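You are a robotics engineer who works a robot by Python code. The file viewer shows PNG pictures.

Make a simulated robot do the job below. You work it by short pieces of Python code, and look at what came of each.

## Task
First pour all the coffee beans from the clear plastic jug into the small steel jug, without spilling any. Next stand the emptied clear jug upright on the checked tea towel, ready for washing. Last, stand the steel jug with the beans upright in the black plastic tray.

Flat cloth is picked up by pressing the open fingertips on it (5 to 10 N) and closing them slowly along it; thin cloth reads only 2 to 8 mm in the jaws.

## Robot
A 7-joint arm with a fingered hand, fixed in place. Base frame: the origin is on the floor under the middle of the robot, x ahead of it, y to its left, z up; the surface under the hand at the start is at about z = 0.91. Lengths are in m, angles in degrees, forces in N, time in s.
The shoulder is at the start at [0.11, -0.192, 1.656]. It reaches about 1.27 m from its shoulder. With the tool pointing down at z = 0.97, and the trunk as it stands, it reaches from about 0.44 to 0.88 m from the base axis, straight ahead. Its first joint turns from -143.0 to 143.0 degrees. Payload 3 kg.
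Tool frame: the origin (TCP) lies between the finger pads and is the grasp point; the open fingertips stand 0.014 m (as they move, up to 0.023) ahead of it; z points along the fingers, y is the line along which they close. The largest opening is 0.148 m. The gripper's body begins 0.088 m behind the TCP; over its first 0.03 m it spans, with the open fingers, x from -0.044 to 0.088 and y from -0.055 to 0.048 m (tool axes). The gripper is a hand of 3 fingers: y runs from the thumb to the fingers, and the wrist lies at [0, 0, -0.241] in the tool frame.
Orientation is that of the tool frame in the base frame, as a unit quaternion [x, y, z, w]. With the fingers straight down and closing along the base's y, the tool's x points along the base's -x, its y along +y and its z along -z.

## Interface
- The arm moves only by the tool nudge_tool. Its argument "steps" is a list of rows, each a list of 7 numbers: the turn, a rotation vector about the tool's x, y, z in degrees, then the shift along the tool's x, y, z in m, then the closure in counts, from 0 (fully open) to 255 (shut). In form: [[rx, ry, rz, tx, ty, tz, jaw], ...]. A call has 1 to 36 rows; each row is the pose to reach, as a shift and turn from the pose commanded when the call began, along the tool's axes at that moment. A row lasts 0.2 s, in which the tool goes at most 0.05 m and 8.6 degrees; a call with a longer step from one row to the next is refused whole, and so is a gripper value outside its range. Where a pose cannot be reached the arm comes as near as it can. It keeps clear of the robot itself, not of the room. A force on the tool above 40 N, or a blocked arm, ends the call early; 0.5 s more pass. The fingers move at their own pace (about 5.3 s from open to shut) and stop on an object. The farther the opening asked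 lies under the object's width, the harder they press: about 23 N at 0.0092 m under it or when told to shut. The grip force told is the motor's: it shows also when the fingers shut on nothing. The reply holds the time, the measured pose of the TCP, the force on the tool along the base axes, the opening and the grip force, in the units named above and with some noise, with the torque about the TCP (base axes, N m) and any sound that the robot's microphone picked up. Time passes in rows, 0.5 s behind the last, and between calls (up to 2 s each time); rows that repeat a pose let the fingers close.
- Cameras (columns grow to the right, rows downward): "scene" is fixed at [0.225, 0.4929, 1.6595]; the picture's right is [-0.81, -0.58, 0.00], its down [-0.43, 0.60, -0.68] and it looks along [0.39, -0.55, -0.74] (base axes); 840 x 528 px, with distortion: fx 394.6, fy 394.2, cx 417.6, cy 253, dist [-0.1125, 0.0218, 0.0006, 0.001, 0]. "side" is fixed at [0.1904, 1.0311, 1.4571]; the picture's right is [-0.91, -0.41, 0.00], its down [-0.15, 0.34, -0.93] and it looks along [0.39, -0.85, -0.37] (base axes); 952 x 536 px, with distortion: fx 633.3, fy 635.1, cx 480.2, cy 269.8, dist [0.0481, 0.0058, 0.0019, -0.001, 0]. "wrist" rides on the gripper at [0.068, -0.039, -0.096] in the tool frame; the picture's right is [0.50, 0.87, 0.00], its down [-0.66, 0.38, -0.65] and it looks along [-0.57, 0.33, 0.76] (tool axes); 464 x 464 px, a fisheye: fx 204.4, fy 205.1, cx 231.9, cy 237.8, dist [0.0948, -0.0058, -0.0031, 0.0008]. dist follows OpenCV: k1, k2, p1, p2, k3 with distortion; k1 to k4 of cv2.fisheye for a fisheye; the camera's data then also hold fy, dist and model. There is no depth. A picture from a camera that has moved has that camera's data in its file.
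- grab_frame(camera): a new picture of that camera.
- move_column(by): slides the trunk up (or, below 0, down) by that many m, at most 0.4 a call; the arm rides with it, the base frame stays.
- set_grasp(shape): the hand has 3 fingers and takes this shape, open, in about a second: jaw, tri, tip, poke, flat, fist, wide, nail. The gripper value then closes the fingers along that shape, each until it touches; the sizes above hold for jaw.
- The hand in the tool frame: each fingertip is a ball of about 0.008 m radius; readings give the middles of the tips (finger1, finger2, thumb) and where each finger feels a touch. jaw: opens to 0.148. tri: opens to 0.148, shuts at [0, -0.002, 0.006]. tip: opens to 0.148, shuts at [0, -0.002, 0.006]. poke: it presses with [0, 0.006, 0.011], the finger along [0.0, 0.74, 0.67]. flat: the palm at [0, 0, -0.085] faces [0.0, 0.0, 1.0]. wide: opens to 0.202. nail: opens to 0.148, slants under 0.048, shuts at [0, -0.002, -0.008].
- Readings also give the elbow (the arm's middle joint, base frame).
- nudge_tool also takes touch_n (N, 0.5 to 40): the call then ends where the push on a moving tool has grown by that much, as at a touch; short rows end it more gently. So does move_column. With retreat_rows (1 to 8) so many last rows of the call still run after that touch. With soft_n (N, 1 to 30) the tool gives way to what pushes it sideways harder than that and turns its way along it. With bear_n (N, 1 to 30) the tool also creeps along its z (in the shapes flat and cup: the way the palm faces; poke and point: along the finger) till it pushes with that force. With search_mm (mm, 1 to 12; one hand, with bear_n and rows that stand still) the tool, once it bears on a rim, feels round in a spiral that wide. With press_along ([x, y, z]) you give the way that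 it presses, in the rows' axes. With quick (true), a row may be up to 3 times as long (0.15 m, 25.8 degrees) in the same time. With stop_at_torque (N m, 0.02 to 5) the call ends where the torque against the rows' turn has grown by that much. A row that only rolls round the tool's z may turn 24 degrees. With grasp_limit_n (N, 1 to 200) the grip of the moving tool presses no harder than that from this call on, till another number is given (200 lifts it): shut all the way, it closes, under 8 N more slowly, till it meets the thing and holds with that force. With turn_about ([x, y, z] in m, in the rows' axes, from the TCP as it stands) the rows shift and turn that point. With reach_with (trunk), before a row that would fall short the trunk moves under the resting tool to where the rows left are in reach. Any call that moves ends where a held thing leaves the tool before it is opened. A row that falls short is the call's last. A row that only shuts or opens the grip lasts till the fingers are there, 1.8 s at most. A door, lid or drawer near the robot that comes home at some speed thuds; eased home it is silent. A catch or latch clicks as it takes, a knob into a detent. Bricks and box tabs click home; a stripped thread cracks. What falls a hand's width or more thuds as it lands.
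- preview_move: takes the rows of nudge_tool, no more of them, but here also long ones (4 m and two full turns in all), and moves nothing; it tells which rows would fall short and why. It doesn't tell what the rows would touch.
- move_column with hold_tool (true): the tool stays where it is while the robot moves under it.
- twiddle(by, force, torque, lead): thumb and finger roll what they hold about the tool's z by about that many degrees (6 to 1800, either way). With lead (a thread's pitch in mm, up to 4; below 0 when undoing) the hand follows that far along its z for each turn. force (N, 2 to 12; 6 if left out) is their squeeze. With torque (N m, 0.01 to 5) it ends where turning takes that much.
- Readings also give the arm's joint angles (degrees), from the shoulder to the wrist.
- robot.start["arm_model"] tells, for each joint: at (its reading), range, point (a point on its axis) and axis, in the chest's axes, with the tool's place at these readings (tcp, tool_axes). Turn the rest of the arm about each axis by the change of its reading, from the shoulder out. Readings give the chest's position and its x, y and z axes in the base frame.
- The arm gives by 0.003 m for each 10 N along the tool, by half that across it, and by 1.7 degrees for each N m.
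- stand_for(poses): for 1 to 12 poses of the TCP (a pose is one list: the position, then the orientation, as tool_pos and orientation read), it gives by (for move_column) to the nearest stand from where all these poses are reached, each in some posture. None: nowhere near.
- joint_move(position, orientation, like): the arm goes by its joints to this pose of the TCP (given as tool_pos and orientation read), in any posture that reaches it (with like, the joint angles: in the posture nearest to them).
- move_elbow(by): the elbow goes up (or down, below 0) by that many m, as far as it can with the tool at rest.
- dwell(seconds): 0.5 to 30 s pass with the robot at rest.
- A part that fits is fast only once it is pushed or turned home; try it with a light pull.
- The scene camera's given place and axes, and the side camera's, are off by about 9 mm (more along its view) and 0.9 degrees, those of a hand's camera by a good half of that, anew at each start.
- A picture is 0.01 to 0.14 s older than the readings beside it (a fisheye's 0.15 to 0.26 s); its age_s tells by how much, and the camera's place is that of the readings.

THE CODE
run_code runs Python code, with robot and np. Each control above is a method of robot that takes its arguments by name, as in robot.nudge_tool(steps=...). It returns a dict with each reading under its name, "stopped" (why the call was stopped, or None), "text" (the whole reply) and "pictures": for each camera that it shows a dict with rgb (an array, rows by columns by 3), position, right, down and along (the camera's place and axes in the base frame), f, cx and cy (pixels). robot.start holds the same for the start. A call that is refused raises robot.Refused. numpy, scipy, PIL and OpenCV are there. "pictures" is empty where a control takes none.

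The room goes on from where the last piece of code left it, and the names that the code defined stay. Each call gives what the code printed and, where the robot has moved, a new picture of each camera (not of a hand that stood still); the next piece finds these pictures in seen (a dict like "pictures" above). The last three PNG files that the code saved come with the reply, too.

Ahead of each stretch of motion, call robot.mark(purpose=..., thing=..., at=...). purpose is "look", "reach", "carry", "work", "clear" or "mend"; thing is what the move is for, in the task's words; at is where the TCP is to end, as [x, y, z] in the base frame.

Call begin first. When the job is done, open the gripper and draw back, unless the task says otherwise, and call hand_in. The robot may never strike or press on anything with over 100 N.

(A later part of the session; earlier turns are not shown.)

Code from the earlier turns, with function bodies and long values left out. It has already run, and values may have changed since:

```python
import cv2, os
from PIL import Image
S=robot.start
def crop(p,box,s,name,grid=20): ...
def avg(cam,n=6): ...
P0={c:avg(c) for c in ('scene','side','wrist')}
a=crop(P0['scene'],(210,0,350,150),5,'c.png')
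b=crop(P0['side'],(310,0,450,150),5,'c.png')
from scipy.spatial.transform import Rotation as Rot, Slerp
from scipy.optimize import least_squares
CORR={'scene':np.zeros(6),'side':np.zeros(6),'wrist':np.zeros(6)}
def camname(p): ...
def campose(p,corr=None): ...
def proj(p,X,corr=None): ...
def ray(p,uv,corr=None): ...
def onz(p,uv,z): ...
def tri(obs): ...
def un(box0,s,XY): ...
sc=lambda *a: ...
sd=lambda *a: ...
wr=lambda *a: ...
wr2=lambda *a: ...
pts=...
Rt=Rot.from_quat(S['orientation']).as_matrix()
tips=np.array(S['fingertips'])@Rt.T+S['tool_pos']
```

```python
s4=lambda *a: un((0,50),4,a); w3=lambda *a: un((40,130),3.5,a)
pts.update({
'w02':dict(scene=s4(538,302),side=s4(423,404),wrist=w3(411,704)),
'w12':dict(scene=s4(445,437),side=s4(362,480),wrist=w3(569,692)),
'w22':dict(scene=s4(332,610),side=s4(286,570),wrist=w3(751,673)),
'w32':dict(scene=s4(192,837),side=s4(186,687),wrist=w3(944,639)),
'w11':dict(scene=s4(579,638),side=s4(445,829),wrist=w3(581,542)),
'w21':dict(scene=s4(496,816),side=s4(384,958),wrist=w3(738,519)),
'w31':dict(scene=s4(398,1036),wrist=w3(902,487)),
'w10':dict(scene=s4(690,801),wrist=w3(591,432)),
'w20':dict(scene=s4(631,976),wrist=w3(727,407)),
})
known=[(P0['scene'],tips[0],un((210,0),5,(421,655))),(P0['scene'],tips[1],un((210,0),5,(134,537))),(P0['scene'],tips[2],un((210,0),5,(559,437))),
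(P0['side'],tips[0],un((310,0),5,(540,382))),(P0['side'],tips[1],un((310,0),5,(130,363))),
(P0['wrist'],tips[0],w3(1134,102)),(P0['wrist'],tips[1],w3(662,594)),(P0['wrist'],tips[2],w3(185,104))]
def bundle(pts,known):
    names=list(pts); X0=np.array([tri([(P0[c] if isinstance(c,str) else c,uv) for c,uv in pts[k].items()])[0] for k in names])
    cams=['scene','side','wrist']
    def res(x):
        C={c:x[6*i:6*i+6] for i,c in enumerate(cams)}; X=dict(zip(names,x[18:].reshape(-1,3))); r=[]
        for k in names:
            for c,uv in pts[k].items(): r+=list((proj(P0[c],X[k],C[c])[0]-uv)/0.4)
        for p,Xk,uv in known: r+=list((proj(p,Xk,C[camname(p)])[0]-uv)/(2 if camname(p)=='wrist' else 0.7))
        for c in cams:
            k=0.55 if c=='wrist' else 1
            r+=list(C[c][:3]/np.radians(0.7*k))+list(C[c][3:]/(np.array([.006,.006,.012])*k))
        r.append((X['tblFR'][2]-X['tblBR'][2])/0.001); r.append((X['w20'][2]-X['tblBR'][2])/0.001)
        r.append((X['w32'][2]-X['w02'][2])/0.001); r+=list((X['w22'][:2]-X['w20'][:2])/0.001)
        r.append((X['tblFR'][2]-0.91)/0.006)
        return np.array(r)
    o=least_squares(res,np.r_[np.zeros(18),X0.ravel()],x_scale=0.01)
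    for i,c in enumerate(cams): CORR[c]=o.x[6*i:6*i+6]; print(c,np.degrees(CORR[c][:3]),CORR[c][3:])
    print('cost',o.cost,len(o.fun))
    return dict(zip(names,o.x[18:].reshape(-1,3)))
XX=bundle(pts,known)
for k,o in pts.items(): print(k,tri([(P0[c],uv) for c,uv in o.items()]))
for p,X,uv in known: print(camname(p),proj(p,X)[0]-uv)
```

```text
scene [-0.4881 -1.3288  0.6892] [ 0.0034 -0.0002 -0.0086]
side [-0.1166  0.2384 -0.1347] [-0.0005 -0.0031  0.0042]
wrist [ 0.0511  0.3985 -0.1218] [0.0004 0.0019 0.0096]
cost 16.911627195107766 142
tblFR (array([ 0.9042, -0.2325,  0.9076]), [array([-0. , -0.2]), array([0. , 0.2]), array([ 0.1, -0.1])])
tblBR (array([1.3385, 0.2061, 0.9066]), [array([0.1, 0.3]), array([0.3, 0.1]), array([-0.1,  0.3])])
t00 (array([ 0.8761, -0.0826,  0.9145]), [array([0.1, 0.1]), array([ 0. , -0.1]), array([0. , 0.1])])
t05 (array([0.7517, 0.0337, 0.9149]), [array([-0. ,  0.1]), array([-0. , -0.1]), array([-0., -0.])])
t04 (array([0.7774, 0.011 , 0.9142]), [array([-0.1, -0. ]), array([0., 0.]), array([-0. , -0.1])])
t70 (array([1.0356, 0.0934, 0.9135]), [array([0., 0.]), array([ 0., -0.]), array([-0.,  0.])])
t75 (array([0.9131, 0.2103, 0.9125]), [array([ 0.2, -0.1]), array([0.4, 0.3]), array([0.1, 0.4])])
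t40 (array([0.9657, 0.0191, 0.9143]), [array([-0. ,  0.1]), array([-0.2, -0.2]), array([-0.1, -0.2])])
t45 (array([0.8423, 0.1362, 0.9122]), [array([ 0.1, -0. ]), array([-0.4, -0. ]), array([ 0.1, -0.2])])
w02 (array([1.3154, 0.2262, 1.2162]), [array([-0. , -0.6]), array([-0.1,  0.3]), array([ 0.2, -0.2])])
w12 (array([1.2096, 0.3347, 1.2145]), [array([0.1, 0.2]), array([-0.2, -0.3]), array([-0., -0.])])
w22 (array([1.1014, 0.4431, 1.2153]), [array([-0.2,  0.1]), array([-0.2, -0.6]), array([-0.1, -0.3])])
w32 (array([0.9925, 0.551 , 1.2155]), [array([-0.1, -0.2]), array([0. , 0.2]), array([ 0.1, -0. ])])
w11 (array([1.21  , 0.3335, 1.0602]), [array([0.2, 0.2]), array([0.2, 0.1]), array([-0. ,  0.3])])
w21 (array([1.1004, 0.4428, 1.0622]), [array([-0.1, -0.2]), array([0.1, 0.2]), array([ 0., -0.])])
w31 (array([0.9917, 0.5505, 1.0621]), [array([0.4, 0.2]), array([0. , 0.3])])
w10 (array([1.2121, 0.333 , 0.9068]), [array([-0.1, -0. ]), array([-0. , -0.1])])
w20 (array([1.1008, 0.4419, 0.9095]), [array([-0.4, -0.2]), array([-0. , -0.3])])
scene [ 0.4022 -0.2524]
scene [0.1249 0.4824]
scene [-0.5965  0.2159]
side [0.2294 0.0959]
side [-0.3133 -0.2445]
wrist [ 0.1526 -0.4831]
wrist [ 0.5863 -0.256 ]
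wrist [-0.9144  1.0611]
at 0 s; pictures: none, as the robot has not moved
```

```python
ZT=0.9075
def circfit(xy):
    A=np.c_[2*xy,np.ones(len(xy))]; s=np.linalg.lstsq(A,(xy**2).sum(1),rcond=None)[0]; r=np.sqrt(s[2]+s[0]**2+s[1]**2)
    return s[:2],r,np.std(np.linalg.norm(xy-s[:2],axis=1))
cj_sc=un((120,370),6,[(103,560),(110,500),(128,445),(148,405),(205,343),(240,317),(290,287),(360,268),(440,275),(500,315),(530,380),(535,450),(515,535),(490,590),(455,630),(390,680),(105,620)])
cj_sd=un((180,366),6,[(183,470),(178,430),(205,360),(270,295),(360,242),(465,201),(650,170),(755,182),(810,203),(860,243),(887,310),(870,375),(820,435),(215,515)])
sj_sc=un((335,380),9,[(385,232),(410,203),(447,178),(490,160),(540,153),(608,162),(662,193),(358,310),(355,370),(372,432),(400,470),(485,520),(530,526),(580,522)])
sj_sd=un((470,350),7,[(403,222),(425,178),(480,146),(560,135),(620,140),(412,265),(450,298),(540,331),(620,339),(690,330)])
def rimfit(obs,z0):
    def res(x): return np.concatenate([np.linalg.norm(onz(p,uv,x[2])[:,:2]-x[:2],axis=1)-x[3] for p,uv in obs])
    c,r,_=circfit(onz(obs[0][0],obs[0][1],z0)[:,:2]); o=least_squares(res,[*c,z0,r]); return o.x,np.std(o.fun)
CJ,e=rimfit([(P0['scene'],cj_sc),(P0['side'],cj_sd)],1.05); print('clear',CJ,e)
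SJ,e=rimfit([(P0['scene'],sj_sc),(P0['side'],sj_sd)],1.0); print('steel',SJ,e)
for nm,p,uv,z in [('cj',P0['scene'],cj_sc,CJ[2]),('cj',P0['side'],cj_sd,CJ[2]),('sj',P0['scene'],sj_sc,SJ[2]),('sj',P0['side'],sj_sd,SJ[2])]: print(nm,circfit(onz(p,uv,z)[:,:2]))
def polar(X,c):
    X=np.atleast_2d(X); d=X[:,:2]-c[:2]; return np.c_[np.degrees(np.arctan2(d[:,1],d[:,0])),np.linalg.norm(d,axis=1),X[:,2]]
print('clear spout side',polar(onz(P0['side'],un((180,366),6,[(260,545),(300,562),(370,580),(430,597),(480,612),(520,616),(560,610),(600,592),(650,555),(700,520),(760,480)]),CJ[2]),CJ))
print('clear spout scene',polar(onz(P0['scene'],un((120,370),6,[(125,662),(165,710),(200,755),(225,778),(250,783),(280,780),(320,755),(345,715)]),CJ[2]),CJ))
X,e=tri([(P0['scene'],un((120,370),6,(243,782))),(P0['side'],un((180,366),6,(525,616)))]);print('spout',X,e,polar(X,CJ))
X,e=tri([(P0['scene'],un((120,370),6,(430,165))),(P0['side'],un((180,366),6,(545,142)))]);print('handle top',X,e,polar(X,CJ))
X,e=tri([(P0['scene'],un((120,370),6,(565,290))),(P0['side'],un((180,366),6,(597,570)))]);print('handle low',X,e,polar(X,CJ))
X,e=tri([(P0['scene'],un((335,380),9,(775,392))),(P0['side'],un((470,350),7,(830,245)))]);print('steel spout',X,e,polar(X,SJ))
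X,e=tri([(P0['scene'],un((335,380),9,(160,305))),(P0['side'],un((470,350),7,(158,390))),(P0['wrist'],wr2(522,343))]);print('steel handle',X,e,polar(X,SJ))
print('steel base',polar(onz(P0['side'],un((470,350),7,[(360,785),(420,840),(500,868),(590,877),(680,865),(750,830),(785,785)]),ZT),SJ))
print('steel base sc',polar(onz(P0['scene'],un((335,380),9,[(385,610),(440,690),(510,728),(570,735),(650,718),(720,670),(755,610)]),ZT+.003),SJ))
print('clear base sc',polar(onz(P0['scene'],un((120,370),6,[(520,800),(580,793),(640,755),(690,690),(712,610),(708,540)]),ZT+.002),CJ))
for nm,o in dict(FR=[sc(705,600),sd(1143,400),wr2(76,510)],FL=[sc(672,836),sd(1191,572),wr2(372,528)],BL=[sc(60,845),sd(215,706),wr2(301,1042)],BR=[sc(148,619),sd(285,499),wr2(99,1064)]).items():
    print(nm,tri(list(zip([P0['scene'],P0['side'],P0['wrist']],o))))
print('tray base',onz(P0['side'],[sd(1197,742),sd(253,888)],ZT))
print('towel',onz(P0['scene'],[sc(460,198),sc(897,134),sc(950,364),sc(432,450)],0.912))
print('bowl',tri([(P0['scene'],sc(245,473)),(P0['side'],sd(364,402)),(P0['wrist'],wr(910,802))]))
print('edge',onz(P0['scene'],[sc(975,48),sc(1085,730),(431.5,479)],ZT))
```

```text
clear [0.625  0.6026 1.0562 0.058 ] 0.0006962588727429368
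steel [0.3952 0.3451 1.0206 0.0345] 0.0004206592646804953
cj (array([0.6249, 0.6025]), np.float64(0.057828441136614575), np.float64(0.0006720168862435962))
cj (array([0.6251, 0.6028]), np.float64(0.05828182783348523), np.float64(0.0006026804306199011))
sj (array([0.395, 0.345]), np.float64(0.03435732011442332), np.float64(0.0003487090071251357))
sj (array([0.3955, 0.3451]), np.float64(0.03461292888145186), np.float64(0.0003199258088268528))
clear spout side [[ 82.9888   0.0585   1.0562]
 [ 91.8857   0.0587   1.0562]
 [105.0074   0.0597   1.0562]
 [115.4876   0.0632   1.0562]
 [123.1422   0.0676   1.0562]
 [128.3612   0.07     1.0562]
 [133.2597   0.0703   1.0562]
 [138.4137   0.0682   1.0562]
 [146.2431   0.0628   1.0562]
 [155.4073   0.0591   1.0562]
 [167.6198   0.0574   1.0562]]
clear spout scene [[ 87.288    0.0574   1.0562]
 [105.4037   0.0586   1.0562]
 [119.4526   0.0646   1.0562]
 [126.925    0.0688   1.0562]
 [132.5559   0.0699   1.0562]
 [138.744    0.07     1.0562]
 [146.8615   0.0665   1.0562]
 [152.9617   0.0594   1.0562]]
spout [0.5813 0.6559 1.0546] [array([-0.6, -0.3]), array([0.8, 0.5])] [[129.3813   0.0689   1.0546]]
handle top [0.6868 0.5336 1.043 ] [array([-0.7, -0.4]), array([0.9, 0.6])] [[-48.144    0.0927   1.043 ]]
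handle low [0.6879 0.5354 0.9425] [array([0.3, 0.2]), array([-0.5, -0.3])] [[-46.9052   0.0921   0.9425]]
steel spout [0.3545 0.3285 1.0195] [array([-0.1, -0. ]), array([0.1, 0. ])] [[-157.8873    0.0439    1.0195]]
steel handle [0.4675 0.3759 0.9855] [array([-0.1, -0. ]), array([ 0.4, -0. ]), array([-0.1,  0.1])] [[23.0783  0.0786  0.9855]]
steel base [[  41.4401    0.0419    0.9075]
 [  67.3673    0.0408    0.9075]
 [  90.6252    0.0387    0.9075]
 [ 115.6066    0.0377    0.9075]
 [ 141.8708    0.0387    0.9075]
 [ 167.1628    0.0405    0.9075]
 [-171.5322    0.0424    0.9075]]
steel base sc [[  61.9273    0.0429    0.9105]
 [  88.2269    0.0435    0.9105]
 [ 109.5212    0.0435    0.9105]
 [ 125.5623    0.043     0.9105]
 [ 147.3424    0.0427    0.9105]
 [ 169.9506    0.0424    0.9105]
 [-171.2958    0.0411    0.9105]]
clear base sc [[ 128.2136    0.0488    0.9095]
 [ 149.3141    0.0499    0.9095]
 [ 171.4761    0.0495    0.9095]
 [-163.4486    0.0487    0.9095]
 [-136.0444    0.0473    0.9095]
 [-110.3639    0.0483    0.9095]]
FR (array([0.6655, 0.2636, 0.9713]), [array([ 3.1, -2. ]), array([0.4, 1.7]), array([1.5, 2.9])])
FL (array([0.5811, 0.3756, 0.9815]), [array([-0.2, -0.4]), array([-0.5,  0.5]), array([ 0.2, -0.4])])
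BL (array([0.8215, 0.5649, 0.9803]), [array([ 0.1, -0.2]), array([0.7, 0.6]), array([0.1, 0.4])])
BR (array([0.9032, 0.4631, 0.979 ]), [array([ 0.1, -0.4]), array([0.5, 0.7]), array([0.2, 0.3])])
tray base [[0.5841 0.3692 0.9075]
 [0.8264 0.5611 0.9075]]
towel [[ 1.1035  0.1167  0.912 ]
 [ 0.8818 -0.1157  0.912 ]
 [ 0.7048  0.0344  0.912 ]
 [ 0.9279  0.2765  0.912 ]]
bowl (array([0.968 , 0.368 , 0.9567]), [array([ 0.1, -0.3]), array([0.5, 0.6]), array([0.1, 0.4])])
edge [[ 0.9034 -0.2317  0.9075]
 [ 0.4826  0.1896  0.9075]
 [ 0.3048  0.3689  0.9075]]
at 0 s; pictures: none, as the robot has not moved
```

```python
AM=S['arm_model']; Q0=np.array(AM['at']); RNG=np.array(AM['range']); PT=np.array(AM['point']); AX=np.array(AM['axis']); MUL=np.linalg.norm(AX,axis=1)
CH0=np.array(S['chest position']); CHR=np.array(S['chest axes']).T
def fk(q,dz=0):
    R=np.eye(3); t=np.zeros(3); js=[]
    for i in range(7):
        js.append(R@PT[i]+t)
        Ri=Rot.from_rotvec(AX[i]*np.radians(q[i]-Q0[i])).as_matrix()
        t=t+R@(PT[i]-Ri@PT[i]); R=R@Ri
    o=CH0+[0,0,dz]
    return CHR@(R@np.array(AM['tcp'])+t)+o, CHR@R@np.array(AM['tool_axes']).T, np.array(js)@CHR.T+o
MID=RNG.mean(1); HALF=(RNG[:,1]-RNG[:,0])/2
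def ik(p,R,dz,q0,wm=0.02,wq=0.0):
    def res(q):
        a,b,_=fk(q,dz); return np.r_[(a-p)*10,Rot.from_matrix(b@R.T).as_rotvec()*3,wm*((q-MID)/HALF)**3,wq*np.radians(q-q0)*MUL]
    o=least_squares(res,np.clip(q0,RNG[:,0]+.01,RNG[:,1]-.01),bounds=(RNG[:,0],RNG[:,1]),max_nfev=60)
    return o.x,np.linalg.norm(o.fun[:6])
def Rz(a): return Rot.from_euler('z',a,degrees=True).as_matrix()
def Ry(a): return Rot.from_euler('y',a,degrees=True).as_matrix()
RD=np.diag([-1.,1,-1])
def quat(R): return Rot.from_matrix(R).as_quat()
SPAZ=132.0
# jug frame: origin rim centre, x to the spout, z up
def pourpose(d,tilt,yaw,back=0.015,h=0.005,gz=-0.008):
    Rj=Rz(d)@Ry(tilt); lip=np.array([*SJ[:2],SJ[2]+h])-back*Rz(d)[:,0]
    o=lip-Rj@[0.07,0,0]
    return o+Rj@[0,0,gz], Rj@Rz(yaw-SPAZ)@RD
G=np.array([CJ[0],CJ[1],1.048])
for dz in (0,-0.1,-0.2,-0.3,-0.4):
    q,e=ik(G,Rz(21)@RD,dz,Q0); print('grasp',dz,q.round(0),round(e,3))
    q,e=ik(G+[0,0,.1],Rz(21)@RD,dz,Q0); print('  above',dz,q.round(0),round(e,3))
    q,e=ik(np.array([.88,.06,1.055]),Rz(21)@RD,dz,Q0); print('  towel',dz,q.round(0),round(e,3))
rng=np.random.default_rng(0)
for dz in (-0.1,-0.25,-0.4):
  for d in (-158,-125,-95,-68,-40,-10,20):
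    p,R=pourpose(d,120,21); sols=[]
    for k in range(5):
        q,e=ik(p,R,dz,MID+HALF*rng.uniform(-.7,.7,7))
        if e<0.01: sols.append((np.abs((q-MID)/HALF)[:6].max().round(2),q))
    sols.sort(key=lambda s:s[0])
    print(dz,d,[(s[0],s[1].round(0),fk(s[1],dz)[2][[3,5]].round(2).tolist()) for s in sols[:1]])
```

```text
grasp 0 [-48.  23.  -5.   9.  -3. -31. -55.] 0.979
  above 0 [-48.  26.  -5.   9.  -2. -34. -55.] 0.824
  towel 0 [ -8.  25.  -6.   4.  -3. -30. -92.] 0.0
grasp -0.1 [-48.  26.  -5.   9.  -2. -34. -55.] 0.824
  above -0.1 [-48.  28.  -5.   9.  -1. -37. -54.] 0.771
  towel -0.1 [ -5.  30.  -7.   0.  -0. -30. -91.] 0.0
grasp -0.2 [-48.  28.  -5.   9.  -1. -37. -54.] 0.771
  above -0.2 [-48.  31.  -5.   9.   0. -39. -54.] 0.818
  towel -0.2 [ -7.  33.  -6.  -1.   2. -32. -92.] 0.0
grasp -0.3 [-48.  31.  -5.   9.   0. -39. -54.] 0.818
  above -0.3 [-48.  34.  -4.   7.   2. -39. -54.] 0.974
  towel -0.3 [-11.  35.  -3.   0.   1. -36. -94.] 0.0
grasp -0.4 [-48.  34.  -4.   7.   2. -39. -54.] 0.974
  above -0.4 [-47.  36.  -4.   6.   3. -39. -53.] 1.231
  towel -0.4 [-11.  37.  -3.   2.   2. -39. -94.] 0.116
-0.1 -158 [(np.float64(0.58), array([-67.,   2.,   6.,  26.,  79.,  15., 114.]), [[0.22, 0.01, 0.95], [0.19, 0.26, 0.97]])]
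-0.1 -125 [(np.float64(0.63), array([ 75., -11.,  -7.,  -7.,  47., -23., -13.]), [[0.2, -0.09, 0.98], [0.27, 0.16, 0.97]])]
-0.1 -95 [(np.float64(0.61), array([-48.,   1., -10.,  26., -86.,  13., -76.]), [[0.13, 0.05, 0.95], [0.38, 0.12, 0.97]])]
-0.1 -68 [(np.float64(0.54), array([-55.,   3.,   4.,  25., -57.,  17., -69.]), [[0.25, 0.01, 0.95], [0.48, 0.14, 0.97]])]
-0.1 -40 [(np.float64(0.72), array([-59.,   8.,   9.,  18., -44.,  28., -65.]), [[0.34, 0.09, 1.01], [0.56, 0.2, 0.97]])]
-0.1 -10 []
-0.1 20 []
-0.25 -158 [(np.float64(0.67), array([ -86.,    6.,   -4.,   28., -111.,  -17.,  -94.]), [[0.04, 0.12, 0.82], [0.19, 0.26, 0.97]])]
-0.25 -125 [(np.float64(0.78), array([-95.,  -3.,  20.,  31., -73., -19., -72.]), [[0.26, -0.07, 0.85], [0.27, 0.16, 0.97]])]
-0.25 -95 [(np.float64(0.73), array([-70.,   2.,  10.,  30., -93.,   1., -41.]), [[0.24, -0.02, 0.8], [0.38, 0.12, 0.97]])]
-0.25 -68 [(np.float64(0.7), array([-56.,   6.,   5.,  29., -78.,  14., -37.]), [[0.29, 0.06, 0.82], [0.48, 0.14, 0.97]])]
-0.25 -40 [(np.float64(0.56), array([-61.,   9.,  14.,  25., -41.,  20., -44.]), [[0.37, 0.06, 0.88], [0.56, 0.2, 0.97]])]
-0.25 -10 [(np.float64(0.83), array([-54.,  14.,   5.,  19., -42.,  32., -30.]), [[0.39, 0.18, 0.94], [0.61, 0.31, 0.97]])]
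-0.25 20 []
-0.4 -158 [(np.float64(0.73), array([-49.,   6., -20.,  30., 111.,   3.,  37.]), [[0.12, 0.18, 0.73], [0.19, 0.26, 0.97]])]
-0.4 -125 [(np.float64(0.96), array([135., -17.,  19., -13.,  21.,  -6., -29.]), [[0.12, 0.02, 0.81], [0.27, 0.16, 0.97]])]
-0.4 -95 [(np.float64(0.81), array([ -66.,    7.,   18.,   29., -132.,    3.,   18.]), [[0.36, 0.03, 0.73], [0.38, 0.12, 0.97]])]
-0.4 -68 [(np.float64(0.74), array([-62.,  10.,  14.,  30., -86.,  10., -10.]), [[0.38, 0.08, 0.74], [0.48, 0.14, 0.97]])]
-0.4 -40 [(np.float64(0.97), array([ -10.,   34.,  -33.,  -16.,  -46.,   37., -125.]), [[0.43, 0.2, 1.19], [0.57, 0.2, 0.97]])]
-0.4 -10 [(np.float64(0.72), array([-43.,  17.,  -6.,  23., -57.,  28.,  -6.]), [[0.4, 0.24, 0.84], [0.61, 0.31, 0.97]])]
-0.4 20 [(np.float64(0.86), array([-50.,  20.,  -2.,  18., -31.,  34.,  -2.]), [[0.41, 0.27, 0.9], [0.6, 0.42, 0.97]])]
at 0 s; pictures: none, as the robot has not moved
```

```python
def avgf(cam,n=20):
    ims=[]
    for i in range(n):
        p=robot.grab_frame(camera=cam)['pictures'][cam]; ims.append(p['rgb'].astype(np.float32))
    q=dict(p); q['f32']=np.mean(ims,0); q['rgb']=np.clip(q['f32']+.5,0,255).astype(np.uint8); return q
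def show(p,box,s,name=None,lo=None,hi=None,lines=(),dots=(),grid=10):
    x0,y0,x1,y1=box; im=p.get('f32',p['rgb'].astype(np.float32))[y0:y1,x0:x1]
    if lo is None: lo,hi=0,255
    c=cv2.resize(im,None,fx=s,fy=s,interpolation=cv2.INTER_CUBIC); c=np.ascontiguousarray(np.clip((c-lo)/(hi-lo)*255,0,255).astype(np.uint8))
    if grid:
        for x in range((x0//grid+1)*grid,x1,grid):
            X=int((x-x0+.5)*s); cv2.line(c,(X,0),(X,8),(255,255,0),1); cv2.putText(c,str(x),(X-12,20),0,0.4,(255,255,0),1)
        for y in range((y0//grid+1)*grid,y1,grid):
            Y=int((y-y0+.5)*s); cv2.line(c,(0,Y),(8,Y),(255,255,0),1); cv2.putText(c,str(y),(10,Y+4),0,0.4,(255,255,0),1)
    T=lambda X:((proj(p,X)-[x0,y0]+.5)*s-.5)
    for L in lines: cv2.polylines(c,[np.round(T(L)*16).astype(np.int32)],False,(255,40,40),1,cv2.LINE_AA,4)
    for D in dots:
        for u in T(D): cv2.circle(c,tuple(int(v) for v in np.round(u*16)),24,(0,255,255),-1,cv2.LINE_AA,4)
    if name: Image.fromarray(c).save(name)
    return c
P0={c:avgf(c) for c in ('scene','side','wrist')}
print(np.percentile(P0['scene']['f32'][400:440,175:230],[1,50,99]))
show(P0['scene'],(165,385,245,455),14,'a.png',55,135)
show(P0['side'],(240,378,310,478),11,'b.png',10,110)
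show(P0['wrist'],(335,160,425,220),11,'c.png',70,190)
print(robot.stand_for(poses=[[*G,*quat(Rz(21)@RD)]]))
```

```text
[ 55.949  103.7    123.4005]
{'stopped': None, 'text': 'by: None', 'by': None, 'pictures': {}}
at 0 s; pictures: scene, wrist, side, a.png, b.png, c.png
```

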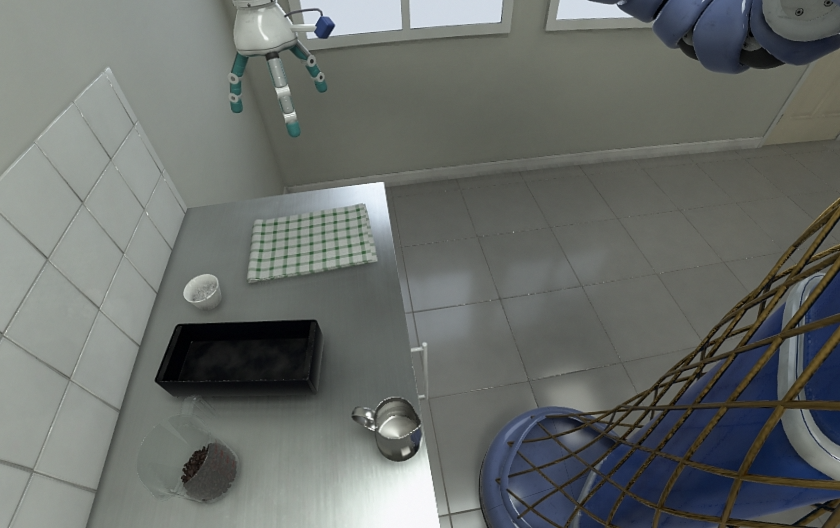

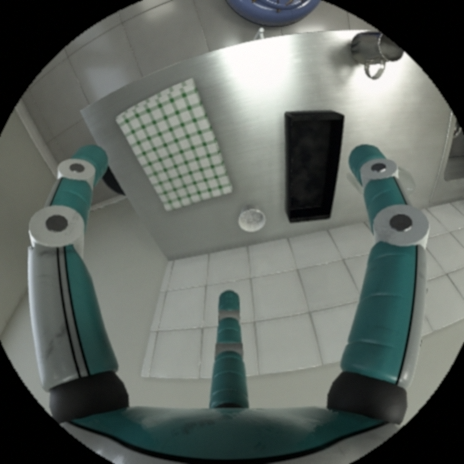

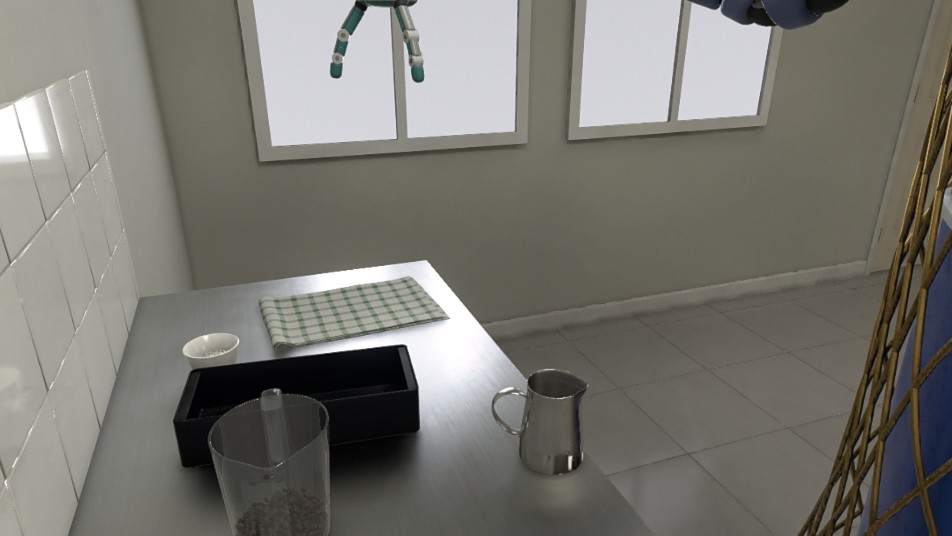

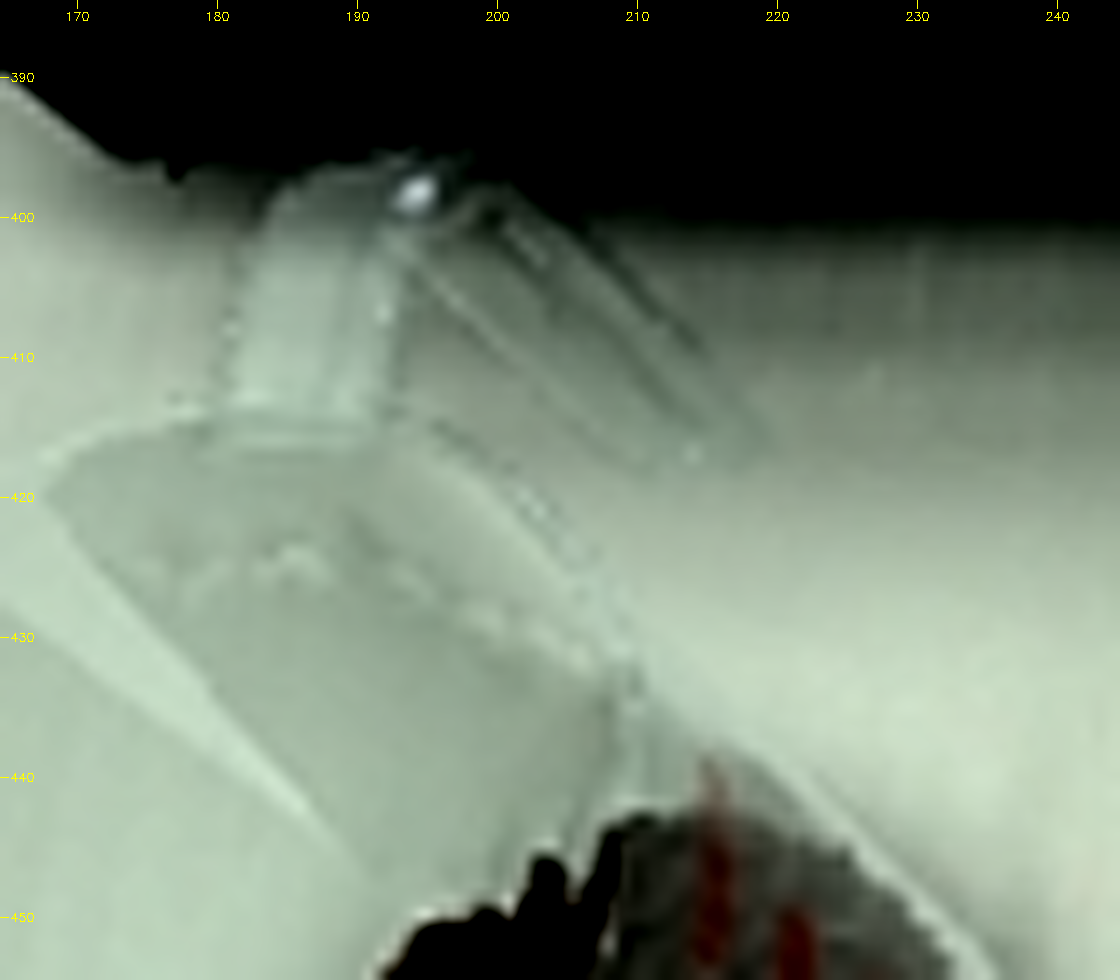

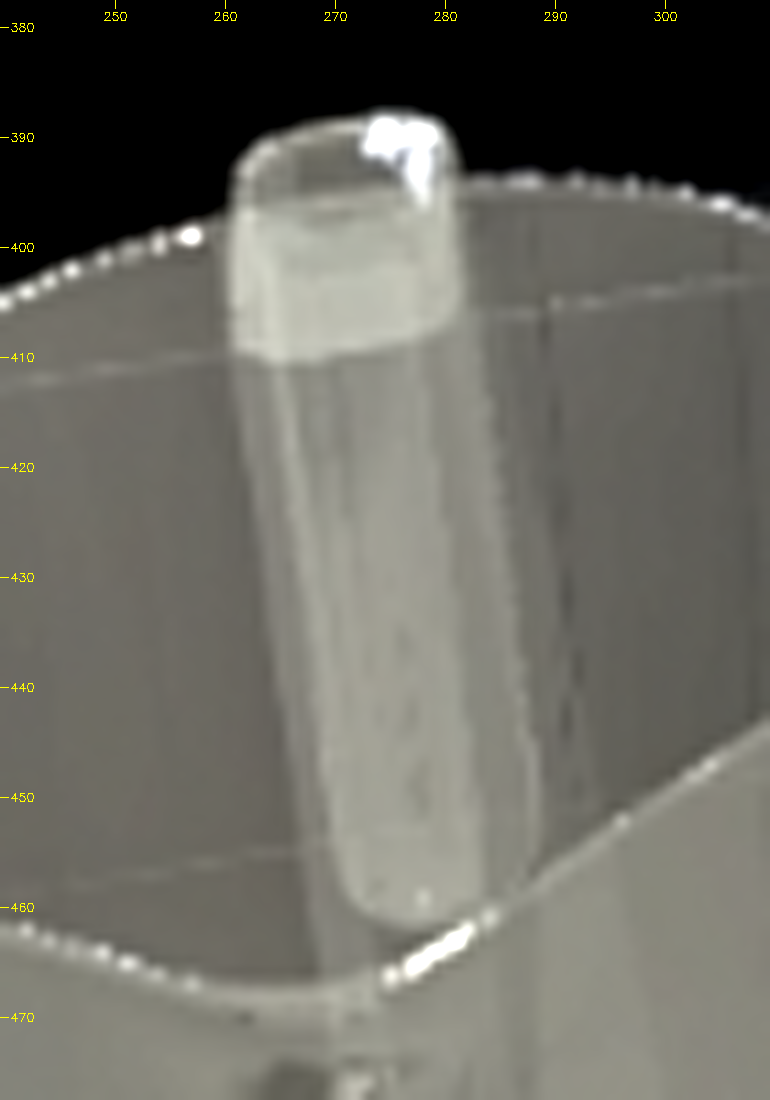

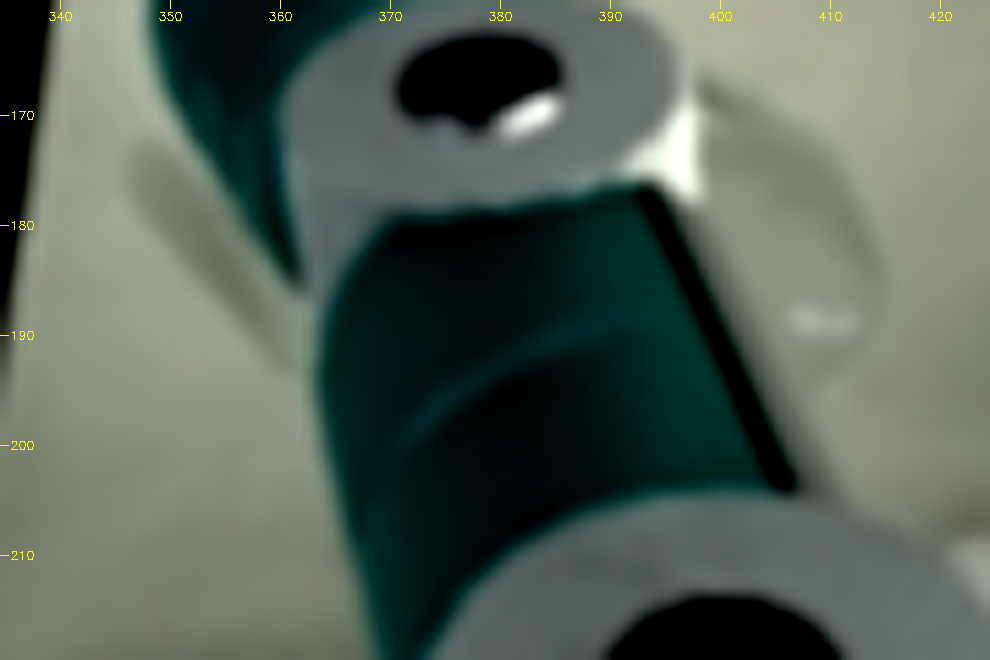

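```python
a14=lambda L: un((165,385),14,L); b11=lambda L: un((240,378),11,L); c11=lambda L: un((335,160),11,L)
edges=[(P0['scene'],a14([(420,290),(520,380),(610,462)])),(P0['scene'],a14([(560,222),(640,290),(720,365)])),
(P0['side'],b11([(240,420),(270,620),(300,820)])),(P0['side'],b11([(492,410),(520,620),(542,790)])),
(P0['wrist'],c11([(150,232),(265,358)])),(P0['wrist'],c11([(200,178),(285,287)]))]
def hres(x):
    az,r0,sl,w,t=x; e=Rz(az)[:2,0]; n=Rz(az)[:2,1]; out=[]
    for p,uv in edges:
        o,V=ray(p,uv)
        for v in V:
            vh=v[:2]/np.linalg.norm(v[:2]); m=np.array([-vh[1],vh[0]]); c=CJ[:2]+e*r0
            z=o[2]+v[2]*((c-o[:2])@vh)/np.linalg.norm(v[:2]); c=CJ[:2]+e*(r0+sl*(z-1.0))
            hw=(abs(m@n*w/2)**1.33+abs(m@e*t/2)**1.33)**(1/1.33)
            out.append(abs((c-o[:2])@m)-hw)
    return np.array(out)*1000
o=least_squares(hres,[-48,0.092,0,0.022,0.009],x_scale=[1,.001,.01,.001,.001]); print(o.x,o.fun.round(1))
HAZ,HR,HSL,HW,HT=o.x
def onplane(p,uv,p0,n):
    t,v=ray(p,uv); return t+v*(((p0-t)@n)/(v@n))[:,None]
e3=Rz(HAZ)[:,0]
print('root underside',polar(onplane(P0['side'],b11([(350,356),(350,268)]),CJ[:3]+e3*0.057,e3),CJ))
print('bar end/top',polar(onplane(P0['side'],b11([(430,925),(345,120)]),CJ[:3]+e3*HR,e3),CJ))
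print('bean level',polar(onplane(P0['side'],un((180,366),6,[(600,755)]),CJ[:3]+e3*0.047,e3),CJ))
def rimR(a):
    a=(np.asarray(a)+180)%360-180; return 0.058+0.012*np.exp(-(a/18.)**2)
def jugmodel():
    a=np.arange(0,361,4.); ca,sa=np.cos(np.radians(a)),np.sin(np.radians(a)); H=CJ[2]-ZT
    L=[np.c_[rimR(a)*ca,rimR(a)*sa,0*a],np.c_[.048*ca,.048*sa,0*a-H]]
    for sy in(-1,1):
        L.append(np.array([[-.057,sy*HW/2,-.016],[-(HR+HSL*.04),sy*HW/2,-.016],[-(HR-HSL*.058),sy*HW/2,-.114]]))
    return L
JM=jugmodel()
def xf(L,R,t): return [l@R.T+t for l in L]
RJ0=Rz(HAZ+180); TJ0=CJ[:3].copy()
show(P0['scene'],(120,380,260,520),7,'a.png',40,150,lines=xf(JM,RJ0,TJ0))
show(P0['side'],(190,376,350,536),6,'b.png',0,130,lines=xf(JM,RJ0,TJ0))
```

```text
[-46.7961   0.0976   0.0438   0.0256   0.0023] [ 0.9  0.5  0.2 -0.7  0.4  0.9  0.1 -0.2 -0.6  0.2  0.4  0.6 -0.  -0.7  0.8 -2.6]
root underside [[-47.3888   0.057    1.0383]
 [-48.4931   0.057    1.0487]]
bar end/top [[-46.6767   0.0976   0.9364]
 [-47.8087   0.0976   1.042 ]]
bean level [[-44.972    0.047    0.9322]]
at 0 s; pictures: a.png, b.png
```

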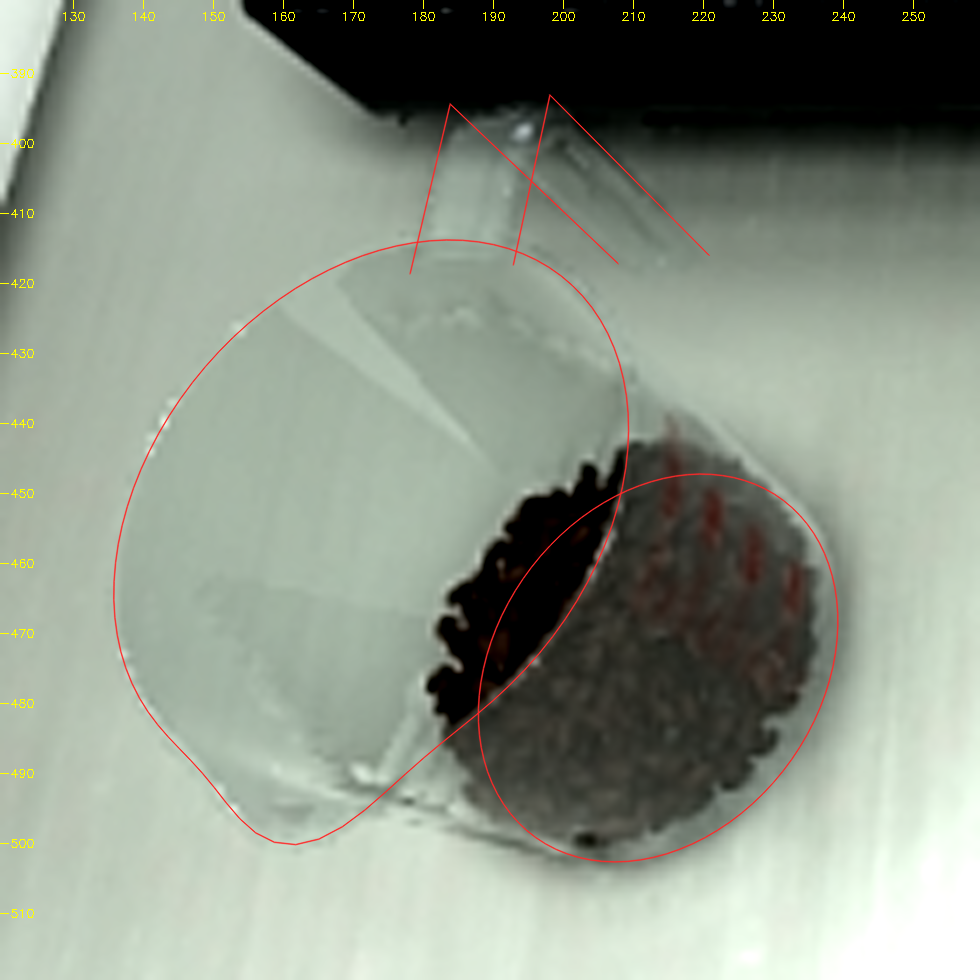

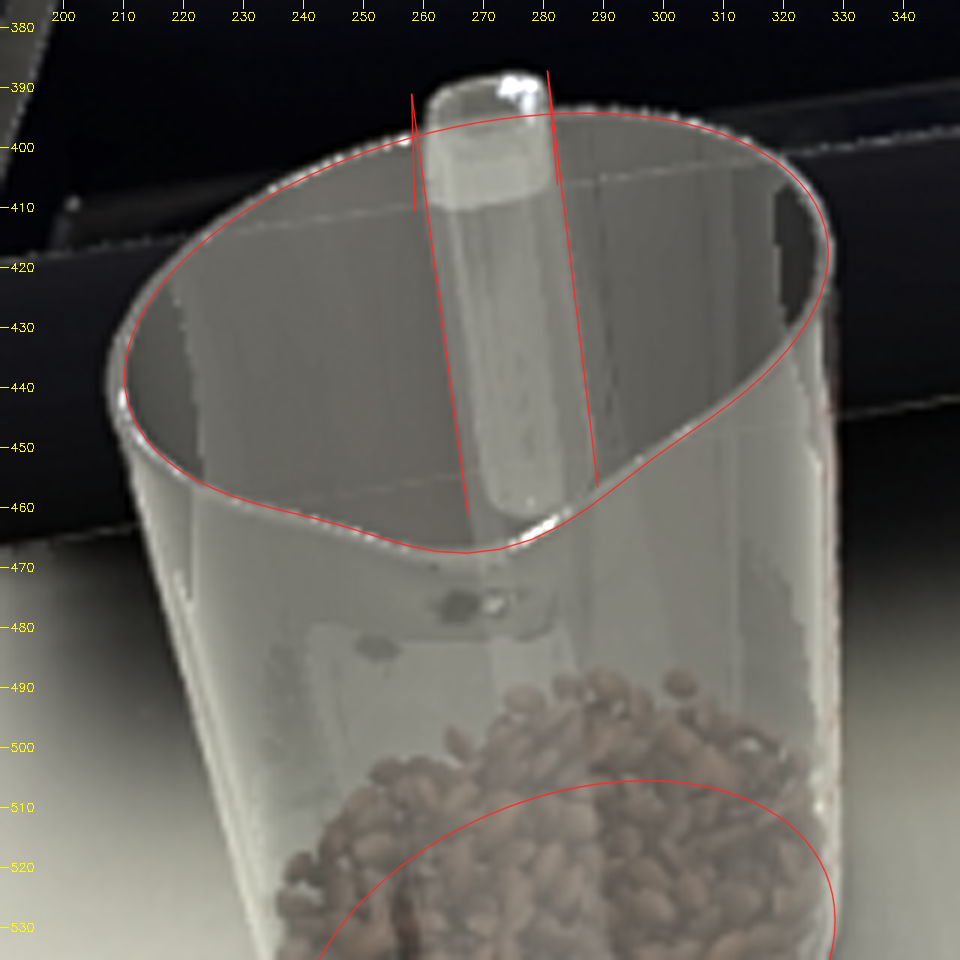

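```python
HAZ=-47.2; HW=0.023; HR=0.097; HSL=0.05; JM=jugmodel(); RJ0=Rz(HAZ+180)
def Rx(a): return Rot.from_euler('x',a,degrees=True).as_matrix()
PHI=12
# tool in jug frame (x to spout, z up): tool z along jug -y, tool y along jug -x, tool x up
Rjt=Ry(-2.9)@Rx(PHI)@np.array([[0,0,1.],[-1,0,0],[0,-1,0]]).T
print(Rjt, np.linalg.det(Rjt))
zg=1.004
hc=np.array([-(HR+HSL*(zg-1.0)),0,zg-CJ[2]])
pjt=hc-Rjt@[0,-0.0043,0.005]
RG=RJ0@Rjt; PG=TJ0+RJ0@pjt; print(PG,RG)
LIP=np.array([0.070,0,0])
def pourpose(d,tilt,back=0.015,h=0.005,lat=0):
    Rj=Rz(d)@Ry(tilt); lip=np.array([*SJ[:2],SJ[2]+h])+Rz(d)@[-back,lat,0]
    o=lip-Rj@LIP
    return o+Rj@pjt,Rj@Rjt
def jugpose(c,az,tilt=0):
    Rj=Rz(az)@Ry(tilt); return np.array(c)+Rj@pjt,Rj@Rjt
def interp(p0,R0,p1,R1,n):
    s=Slerp([0,1],Rot.from_matrix([R0,R1])); return [(p0+(p1-p0)*t,s(t).as_matrix()) for t in np.linspace(0,1,n+1)[1:]]
def walk(way,dz,q,verbose=True):
    p,R,_=fk(q,dz)
    for nm,(p1,R1) in way:
        em=0
        for a,b in interp(p,R,p1,R1,5): q,e=ik(a,b,dz,q,wm=0.02,wq=0.004); em=max(em,e)
        p,R=p1,R1
        if verbose: print('  ',nm,q.round(0),round(em,3),'elbow',fk(q,dz)[2][3].round(2),'wrist',fk(q,dz)[2][5].round(2))
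    return q
for dz in (0,-0.15):
  for d in (135,160):
    print(dz,d)
    walk([('pre',(PG-RG[:,2]*0.08,RG)),('grasp',(PG,RG)),('lift',(PG+[0,0,.1],RG)),('p30',pourpose(d,30,.05,.06)),('p90',pourpose(d,90)),('p125',pourpose(d,125)),('p30',pourpose(d,30,.05,.1)),('towel',jugpose([.9,.08,1.06],110))],dz,Q0.copy())
```

```text
[[-0.0495 -0.9987  0.0105]
 [-0.2079  0.     -0.9781]
 [ 0.9769 -0.0506 -0.2076]] 0.9999999999999998
[0.6904 0.5248 1.0048] [[ 0.1862  0.6786  0.7105]
 [ 0.105  -0.7328  0.6723]
 [ 0.9769 -0.0506 -0.2076]]
0 135
   pre [-15.   6. -15.  13.  69.  -3.  -7.] 0.001 elbow [0.35 0.08 1.11] wrist [0.46 0.31 1.07]
   grasp [-36.  14.  -4.   9.  41.  -0.  46.] 0.0 elbow [0.44 0.16 1.19] wrist [0.52 0.36 1.05]
   lift [-15.  12. -17.   9.  71.  -0.  -6.] 0.0 elbow [0.44 0.12 1.18] wrist [0.52 0.36 1.15]
   p30 [104. -10. -17. -13. -32.   6. -54.] 0.238 elbow [ 0.33 -0.22  1.11] wrist [0.37 0.03 1.17]
   p90 [ 73. -11. -22. -14. -48.  17. -97.] 0.0 elbow [ 0.34 -0.07  1.15] wrist [0.24 0.16 1.2 ]
   p125 [  59.  -13.  -22.  -11.  -64.   18. -120.] 0.0 elbow [0.29 0.01 1.18] wrist [0.17 0.23 1.17]
   p30 [ 98.  -9. -20. -15. -23.   9. -58.] 0.0 elbow [ 0.36 -0.21  1.13] wrist [0.37 0.03 1.21]
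   towel [ 43.   8. -32.   4. -66.   1. 100.] 0.126 elbow [ 0.54 -0.15  1.24] wrist [ 0.71 -0.1   1.06]
0 160
   pre [-15.   6. -15.  13.  69.  -3.  -7.] 0.001 elbow [0.35 0.08 1.11] wrist [0.46 0.31 1.07]
   grasp [-36.  14.  -4.   9.  41.  -0.  46.] 0.0 elbow [0.44 0.16 1.19] wrist [0.52 0.36 1.05]
   lift [-15.  12. -17.   9.  71.  -0.  -6.] 0.0 elbow [0.44 0.12 1.18] wrist [0.52 0.36 1.15]
   p30 [ 73.  -5. -26.  -8.  35.  -5. -98.] 0.0 elbow [ 0.41 -0.19  1.15] wrist [0.5  0.05 1.17]
   p90 [  88.  -11.  -21.  -13.  -37.    4. -107.] 0.0 elbow [ 0.36 -0.14  1.15] wrist [0.33 0.11 1.2 ]
   p125 [  71.  -10.  -22.  -14.  -55.    9. -123.] 0.0 elbow [ 0.35 -0.08  1.15] wrist [0.23 0.15 1.17]
   p30 [  75.   -5.  -27.   -9.   40.   -2. -104.] 0.0 elbow [ 0.41 -0.19  1.16] wrist [0.5  0.05 1.21]
   towel [ 35.   6. -16.   9.  82. -10. -33.] 0.0 elbow [ 0.47 -0.19  1.11] wrist [ 0.71 -0.1   1.06]
-0.15 135
   pre [ -4.   2. -28.  11. 112.  -2. -80.] 0.004 elbow [0.29 0.13 1.02] wrist [0.46 0.31 1.07]
   grasp [-13.  11. -19.   9.  89.   0. -29.] 0.0 elbow [0.43 0.12 1.04] wrist [0.52 0.36 1.05]
   lift [-10.  11. -25.   9. 109.   2. -56.] 0.0 elbow [0.41 0.15 1.07] wrist [0.52 0.36 1.15]
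   p30 [ -20.    2.  -32.   30.  164.   18. -172.] 0.372 elbow [0.19 0.18 1.07] wrist [0.36 0.06 1.2 ]
   p90 [ -66.    9.   15.   31.  164.   25. -144.] 0.23 elbow [0.36 0.08 0.99] wrist [0.24 0.16 1.2 ]
   p125 [ -84.    8.   23.   28.  154.   23. -157.] 0.0 elbow [0.33 0.09 1.02] wrist [0.17 0.23 1.17]
   p30 [ -19.    4.  -33.   31.  164.   21. -172.] 0.179 elbow [0.22 0.19 1.08] wrist [0.36 0.04 1.23]
   towel [  44.   -0.  -36.    6.  164.   -1. -154.] 0.524 elbow [ 0.47 -0.06  1.09] wrist [ 0.72 -0.09  1.08]
-0.15 160
   pre [ -4.   2. -28.  11. 112.  -2. -80.] 0.004 elbow [0.29 0.13 1.02] wrist [0.46 0.31 1.07]
   grasp [-13.  11. -19.   9.  89.   0. -29.] 0.0 elbow [0.43 0.12 1.04] wrist [0.52 0.36 1.05]
   lift [-10.  11. -25.   9. 109.   2. -56.] 0.0 elbow [0.41 0.15 1.07] wrist [0.52 0.36 1.15]
   p30 [  84.  -11.  -26.  -12.   46.    4. -122.] 0.001 elbow [ 0.4  -0.14  1.03] wrist [0.5  0.05 1.17]
   p90 [  80.  -13.  -25.  -16.   -7.    9. -134.] 0.0 elbow [ 0.38 -0.08  1.04] wrist [0.33 0.11 1.2 ]
   p125 [  69.  -13.  -26.  -17.  -27.   11. -151.] 0.0 elbow [ 0.36 -0.04  1.04] wrist [0.23 0.15 1.17]
   p30 [  87.  -13.  -26.  -12.   45.    7. -124.] 0.0 elbow [ 0.4  -0.12  1.05] wrist [0.5  0.05 1.21]
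   towel [ 64.  -0. -31.   2.  81.  -5. -76.] 0.0 elbow [ 0.47 -0.2   1.05] wrist [ 0.71 -0.1   1.06]
at 0 s; pictures: none, as the robot has not moved
```

```python
ST={'r':S}
CMD=[np.array(S['tool_pos']),Rot.from_quat(S['orientation']).as_matrix()]
def rows_of(poses,jaw,base=None):
    p0,R0=base or CMD
    jaw=np.broadcast_to(jaw,(len(poses),))
    return [[*map(float,np.degrees(Rot.from_matrix(R0.T@R).as_rotvec())),*map(float,R0.T@(p-p0)),float(j)] for (p,R),j in zip(poses,jaw)]
for d in (180,202):
    way=[('pre',(PG-RG[:,2]*0.06+[0,0,.02],RG)),('grasp',(PG,RG)),('lift',(PG+[0,0,.1],RG)),('p40',pourpose(d,40,.06,.06)),('p90',pourpose(d,90)),('p125',pourpose(d,125)),('p60',pourpose(d,60,.08,.1)),('mid',jugpose([.7,.28,1.2],165,10)),('towel',jugpose([.89,.08,1.06],125))]
    for dz in (0,0.1):
        print(d,dz); walk(way,dz,Q0.copy())
    r=robot.preview_move(steps=rows_of([w[1] for w in way],0)); print(r['text']); print({k:v for k,v in r.items() if k!='text'})
    print(robot.stand_for(poses=[[*p,*quat(R)] for _,(p,R) in way])['text'])
```

```text
180 0
   pre [-15.   7. -15.  12.  69.  -3.  -7.] 0.001 elbow [0.37 0.09 1.12] wrist [0.48 0.32 1.09]
   grasp [-36.  14.  -4.   9.  41.  -0.  46.] 0.0 elbow [0.44 0.16 1.19] wrist [0.52 0.36 1.05]
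   lift [-15.  12. -17.   9.  71.  -0.  -6.] 0.0 elbow [0.44 0.12 1.18] wrist [0.52 0.36 1.15]
   p40 [ 40.  10. -30.  -6.  68. -11. -95.] 0.0 elbow [ 0.55 -0.14  1.25] wrist [0.59 0.1  1.19]
   p90 [  76.   -8.  -27.  -10.  -12.   -6. -118.] 0.0 elbow [ 0.41 -0.15  1.17] wrist [0.41 0.1  1.2 ]
   p125 [  92.  -11.  -19.  -14.  -52.   -4. -126.] 0.0 elbow [ 0.35 -0.15  1.13] wrist [0.31 0.1  1.17]
   p60 [  48.    7.  -36.   -8.   67.   -8. -119.] 0.0 elbow [ 0.53 -0.15  1.27] wrist [0.56 0.1  1.27]
   mid [ 33.  18. -25.  -4.  79. -15. -49.] 0.0 elbow [ 0.62 -0.19  1.31] wrist [0.74 0.02 1.22]
   towel [ 30.  10. -11.   7.  81. -14. -25.] 0.0 elbow [ 0.53 -0.24  1.14] wrist [ 0.75 -0.14  1.06]
180 0.1
   pre [-35.  11.  -6.  11.  27.  -0.  56.] 0.001 elbow [0.39 0.13 1.23] wrist [0.48 0.32 1.09]
   grasp [-42.  14.  -2.   8.  14.   0.  75.] 0.519 elbow [0.41 0.17 1.28] wrist [0.51 0.33 1.1 ]
   lift [-31.  15.  -8.   7.  29.   1.  53.] 0.398 elbow [0.45 0.17 1.31] wrist [0.52 0.36 1.15]
   p40 [-22.   7.   6.  20.  86. -22. -20.] 0.001 elbow [ 0.42 -0.09  1.18] wrist [0.59 0.1  1.19]
   p90 [-47.   2.  20.  26.  97.  -9. -49.] 0.0 elbow [ 0.37 -0.15  1.21] wrist [0.41 0.1  1.2 ]
   p125 [-55.  -1.  18.  28.  86.  -5. -76.] 0.0 elbow [ 0.31 -0.15  1.19] wrist [0.31 0.1  1.17]
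   p60 [-33.   7.  16.  25.  89. -18. -13.] 0.0 elbow [ 0.45 -0.12  1.22] wrist [0.56 0.1  1.27]
   mid [ -8.  11.   3.  15.  81. -23.   1.] 0.0 elbow [ 0.52 -0.12  1.23] wrist [0.74 0.02 1.22]
   towel [  4.  13.   2.  -5. 134. -21. -70.] 0.259 elbow [ 0.56 -0.2   1.26] wrist [ 0.73 -0.14  1.08]
would fall short: row 1, 4, 5, 6, 7, 8, 9 (row 1: joint 3, 6 at its end (1 is at the shoulder); short by 0.39 m and 120.0 degrees; another posture of the arm reaches the last pose; with reach_with the robot looks for a place from which the rows are in reach)
fingertips at the last pose, as now bent (base frame): [[0.986, -0.029, 1.076], [0.958, -0.041, 0.937], [0.901, 0.065, 1.012]]
{'stopped': None, 'would fall short': 'row 1, 4, 5, 6, 7, 8, 9 (row 1: joint 3, 6 at its end (1 is at the shoulder); short by 0.39 m and 120.0 degrees; another posture of the arm reaches the last pose; with reach_with the robot looks for a place from which the rows are in reach)', 'fingertips at the last pose, as now bent (base frame)': [[0.986, -0.029, 1.076], [0.958, -0.041, 0.937], [0.901, 0.065, 1.012]], 'pictures': {}}
by: -0.6
202 0
   pre [-15.   7. -15.  12.  69.  -3.  -7.] 0.001 elbow [0.37 0.09 1.12] wrist [0.48 0.32 1.09]
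   grasp [-36.  14.  -4.   9.  41.  -0.  46.] 0.0 elbow [0.44 0.16 1.19] wrist [0.52 0.36 1.05]
   lift [-15.  12. -17.   9.  71.  -0.  -6.] 0.0 elbow [0.44 0.12 1.18] wrist [0.52 0.36 1.15]
   p40 [ 11.  18. -21.  -3.  69. -21. -72.] 0.0 elbow [ 0.61 -0.03  1.3 ] wrist [0.67 0.19 1.19]
   p90 [  45.    5.  -33.   -7.   39.  -13. -132.] 0.0 elbow [ 0.51 -0.13  1.24] wrist [0.5  0.13 1.2 ]
   p125 [  94.  -11.  -22.  -10.  -42.  -16. -133.] 0.0 elbow [ 0.38 -0.17  1.16] wrist [0.41 0.09 1.17]
   p60 [ 79. -23. -36.   3. -69. -24. -77.] 0.59 elbow [ 0.43 -0.05  1.36] wrist [0.58 0.15 1.28]
   mid [ 88. -19. -36.   5. -50. -20. -35.] 0.782 elbow [ 0.45 -0.13  1.32] wrist [0.64 0.01 1.22]
   towel [ 30.  10. -11.   7.  81. -14. -25.] 0.001 elbow [ 0.53 -0.24  1.14] wrist [ 0.75 -0.14  1.06]
202 0.1
   pre [-35.  11.  -6.  11.  27.  -0.  56.] 0.001 elbow [0.39 0.13 1.23] wrist [0.48 0.32 1.09]
   grasp [-42.  14.  -2.   8.  14.   0.  75.] 0.519 elbow [0.41 0.17 1.28] wrist [0.51 0.33 1.1 ]
   lift [-31.  15.  -8.   7.  29.   1.  53.] 0.398 elbow [0.45 0.17 1.31] wrist [0.52 0.36 1.15]
   p40 [ -1.  15. -12.   3.  69. -24. -68.] 0.12 elbow [ 0.56 -0.01  1.31] wrist [0.67 0.19 1.19]
   p90 [  45.    2.  -28.   -3.   27.  -18. -130.] 0.0 elbow [ 0.46 -0.12  1.27] wrist [0.5  0.13 1.2 ]
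   p125 [  91.  -11.  -19.   -5.  -29.  -21. -159.] 0.0 elbow [ 0.34 -0.15  1.23] wrist [0.41 0.09 1.17]
   p60 [ 16.  16. -23.  -2.  68. -20. -95.] 0.0 elbow [ 0.59 -0.05  1.37] wrist [0.64 0.19 1.27]
   mid [ 24.  14. -17.  -0.  73. -18. -45.] 0.0 elbow [ 0.6  -0.17  1.33] wrist [0.74 0.02 1.22]
   towel [  4.  13.   2.  -5. 134. -21. -70.] 0.259 elbow [ 0.56 -0.2   1.26] wrist [ 0.73 -0.14  1.08]
would fall short: row 1, 4, 5, 6, 7, 8, 9 (row 1: joint 3, 6 at its end (1 is at the shoulder); short by 0.39 m and 120.0 degrees; another posture of the arm reaches the last pose; with reach_with the robot looks for a place from which the rows are in reach)
fingertips at the last pose, as now bent (base frame): [[0.986, -0.029, 1.076], [0.958, -0.041, 0.937], [0.901, 0.065, 1.012]]
{'stopped': None, 'would fall short': 'row 1, 4, 5, 6, 7, 8, 9 (row 1: joint 3, 6 at its end (1 is at the shoulder); short by 0.39 m and 120.0 degrees; another posture of the arm reaches the last pose; with reach_with the robot looks for a place from which the rows are in reach)', 'fingertips at the last pose, as now bent (base frame)': [[0.986, -0.029, 1.076], [0.958, -0.041, 0.937], [0.901, 0.065, 1.012]], 'pictures': {}}
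by: -0.2
at 0 s; pictures: scene, wrist, side
```

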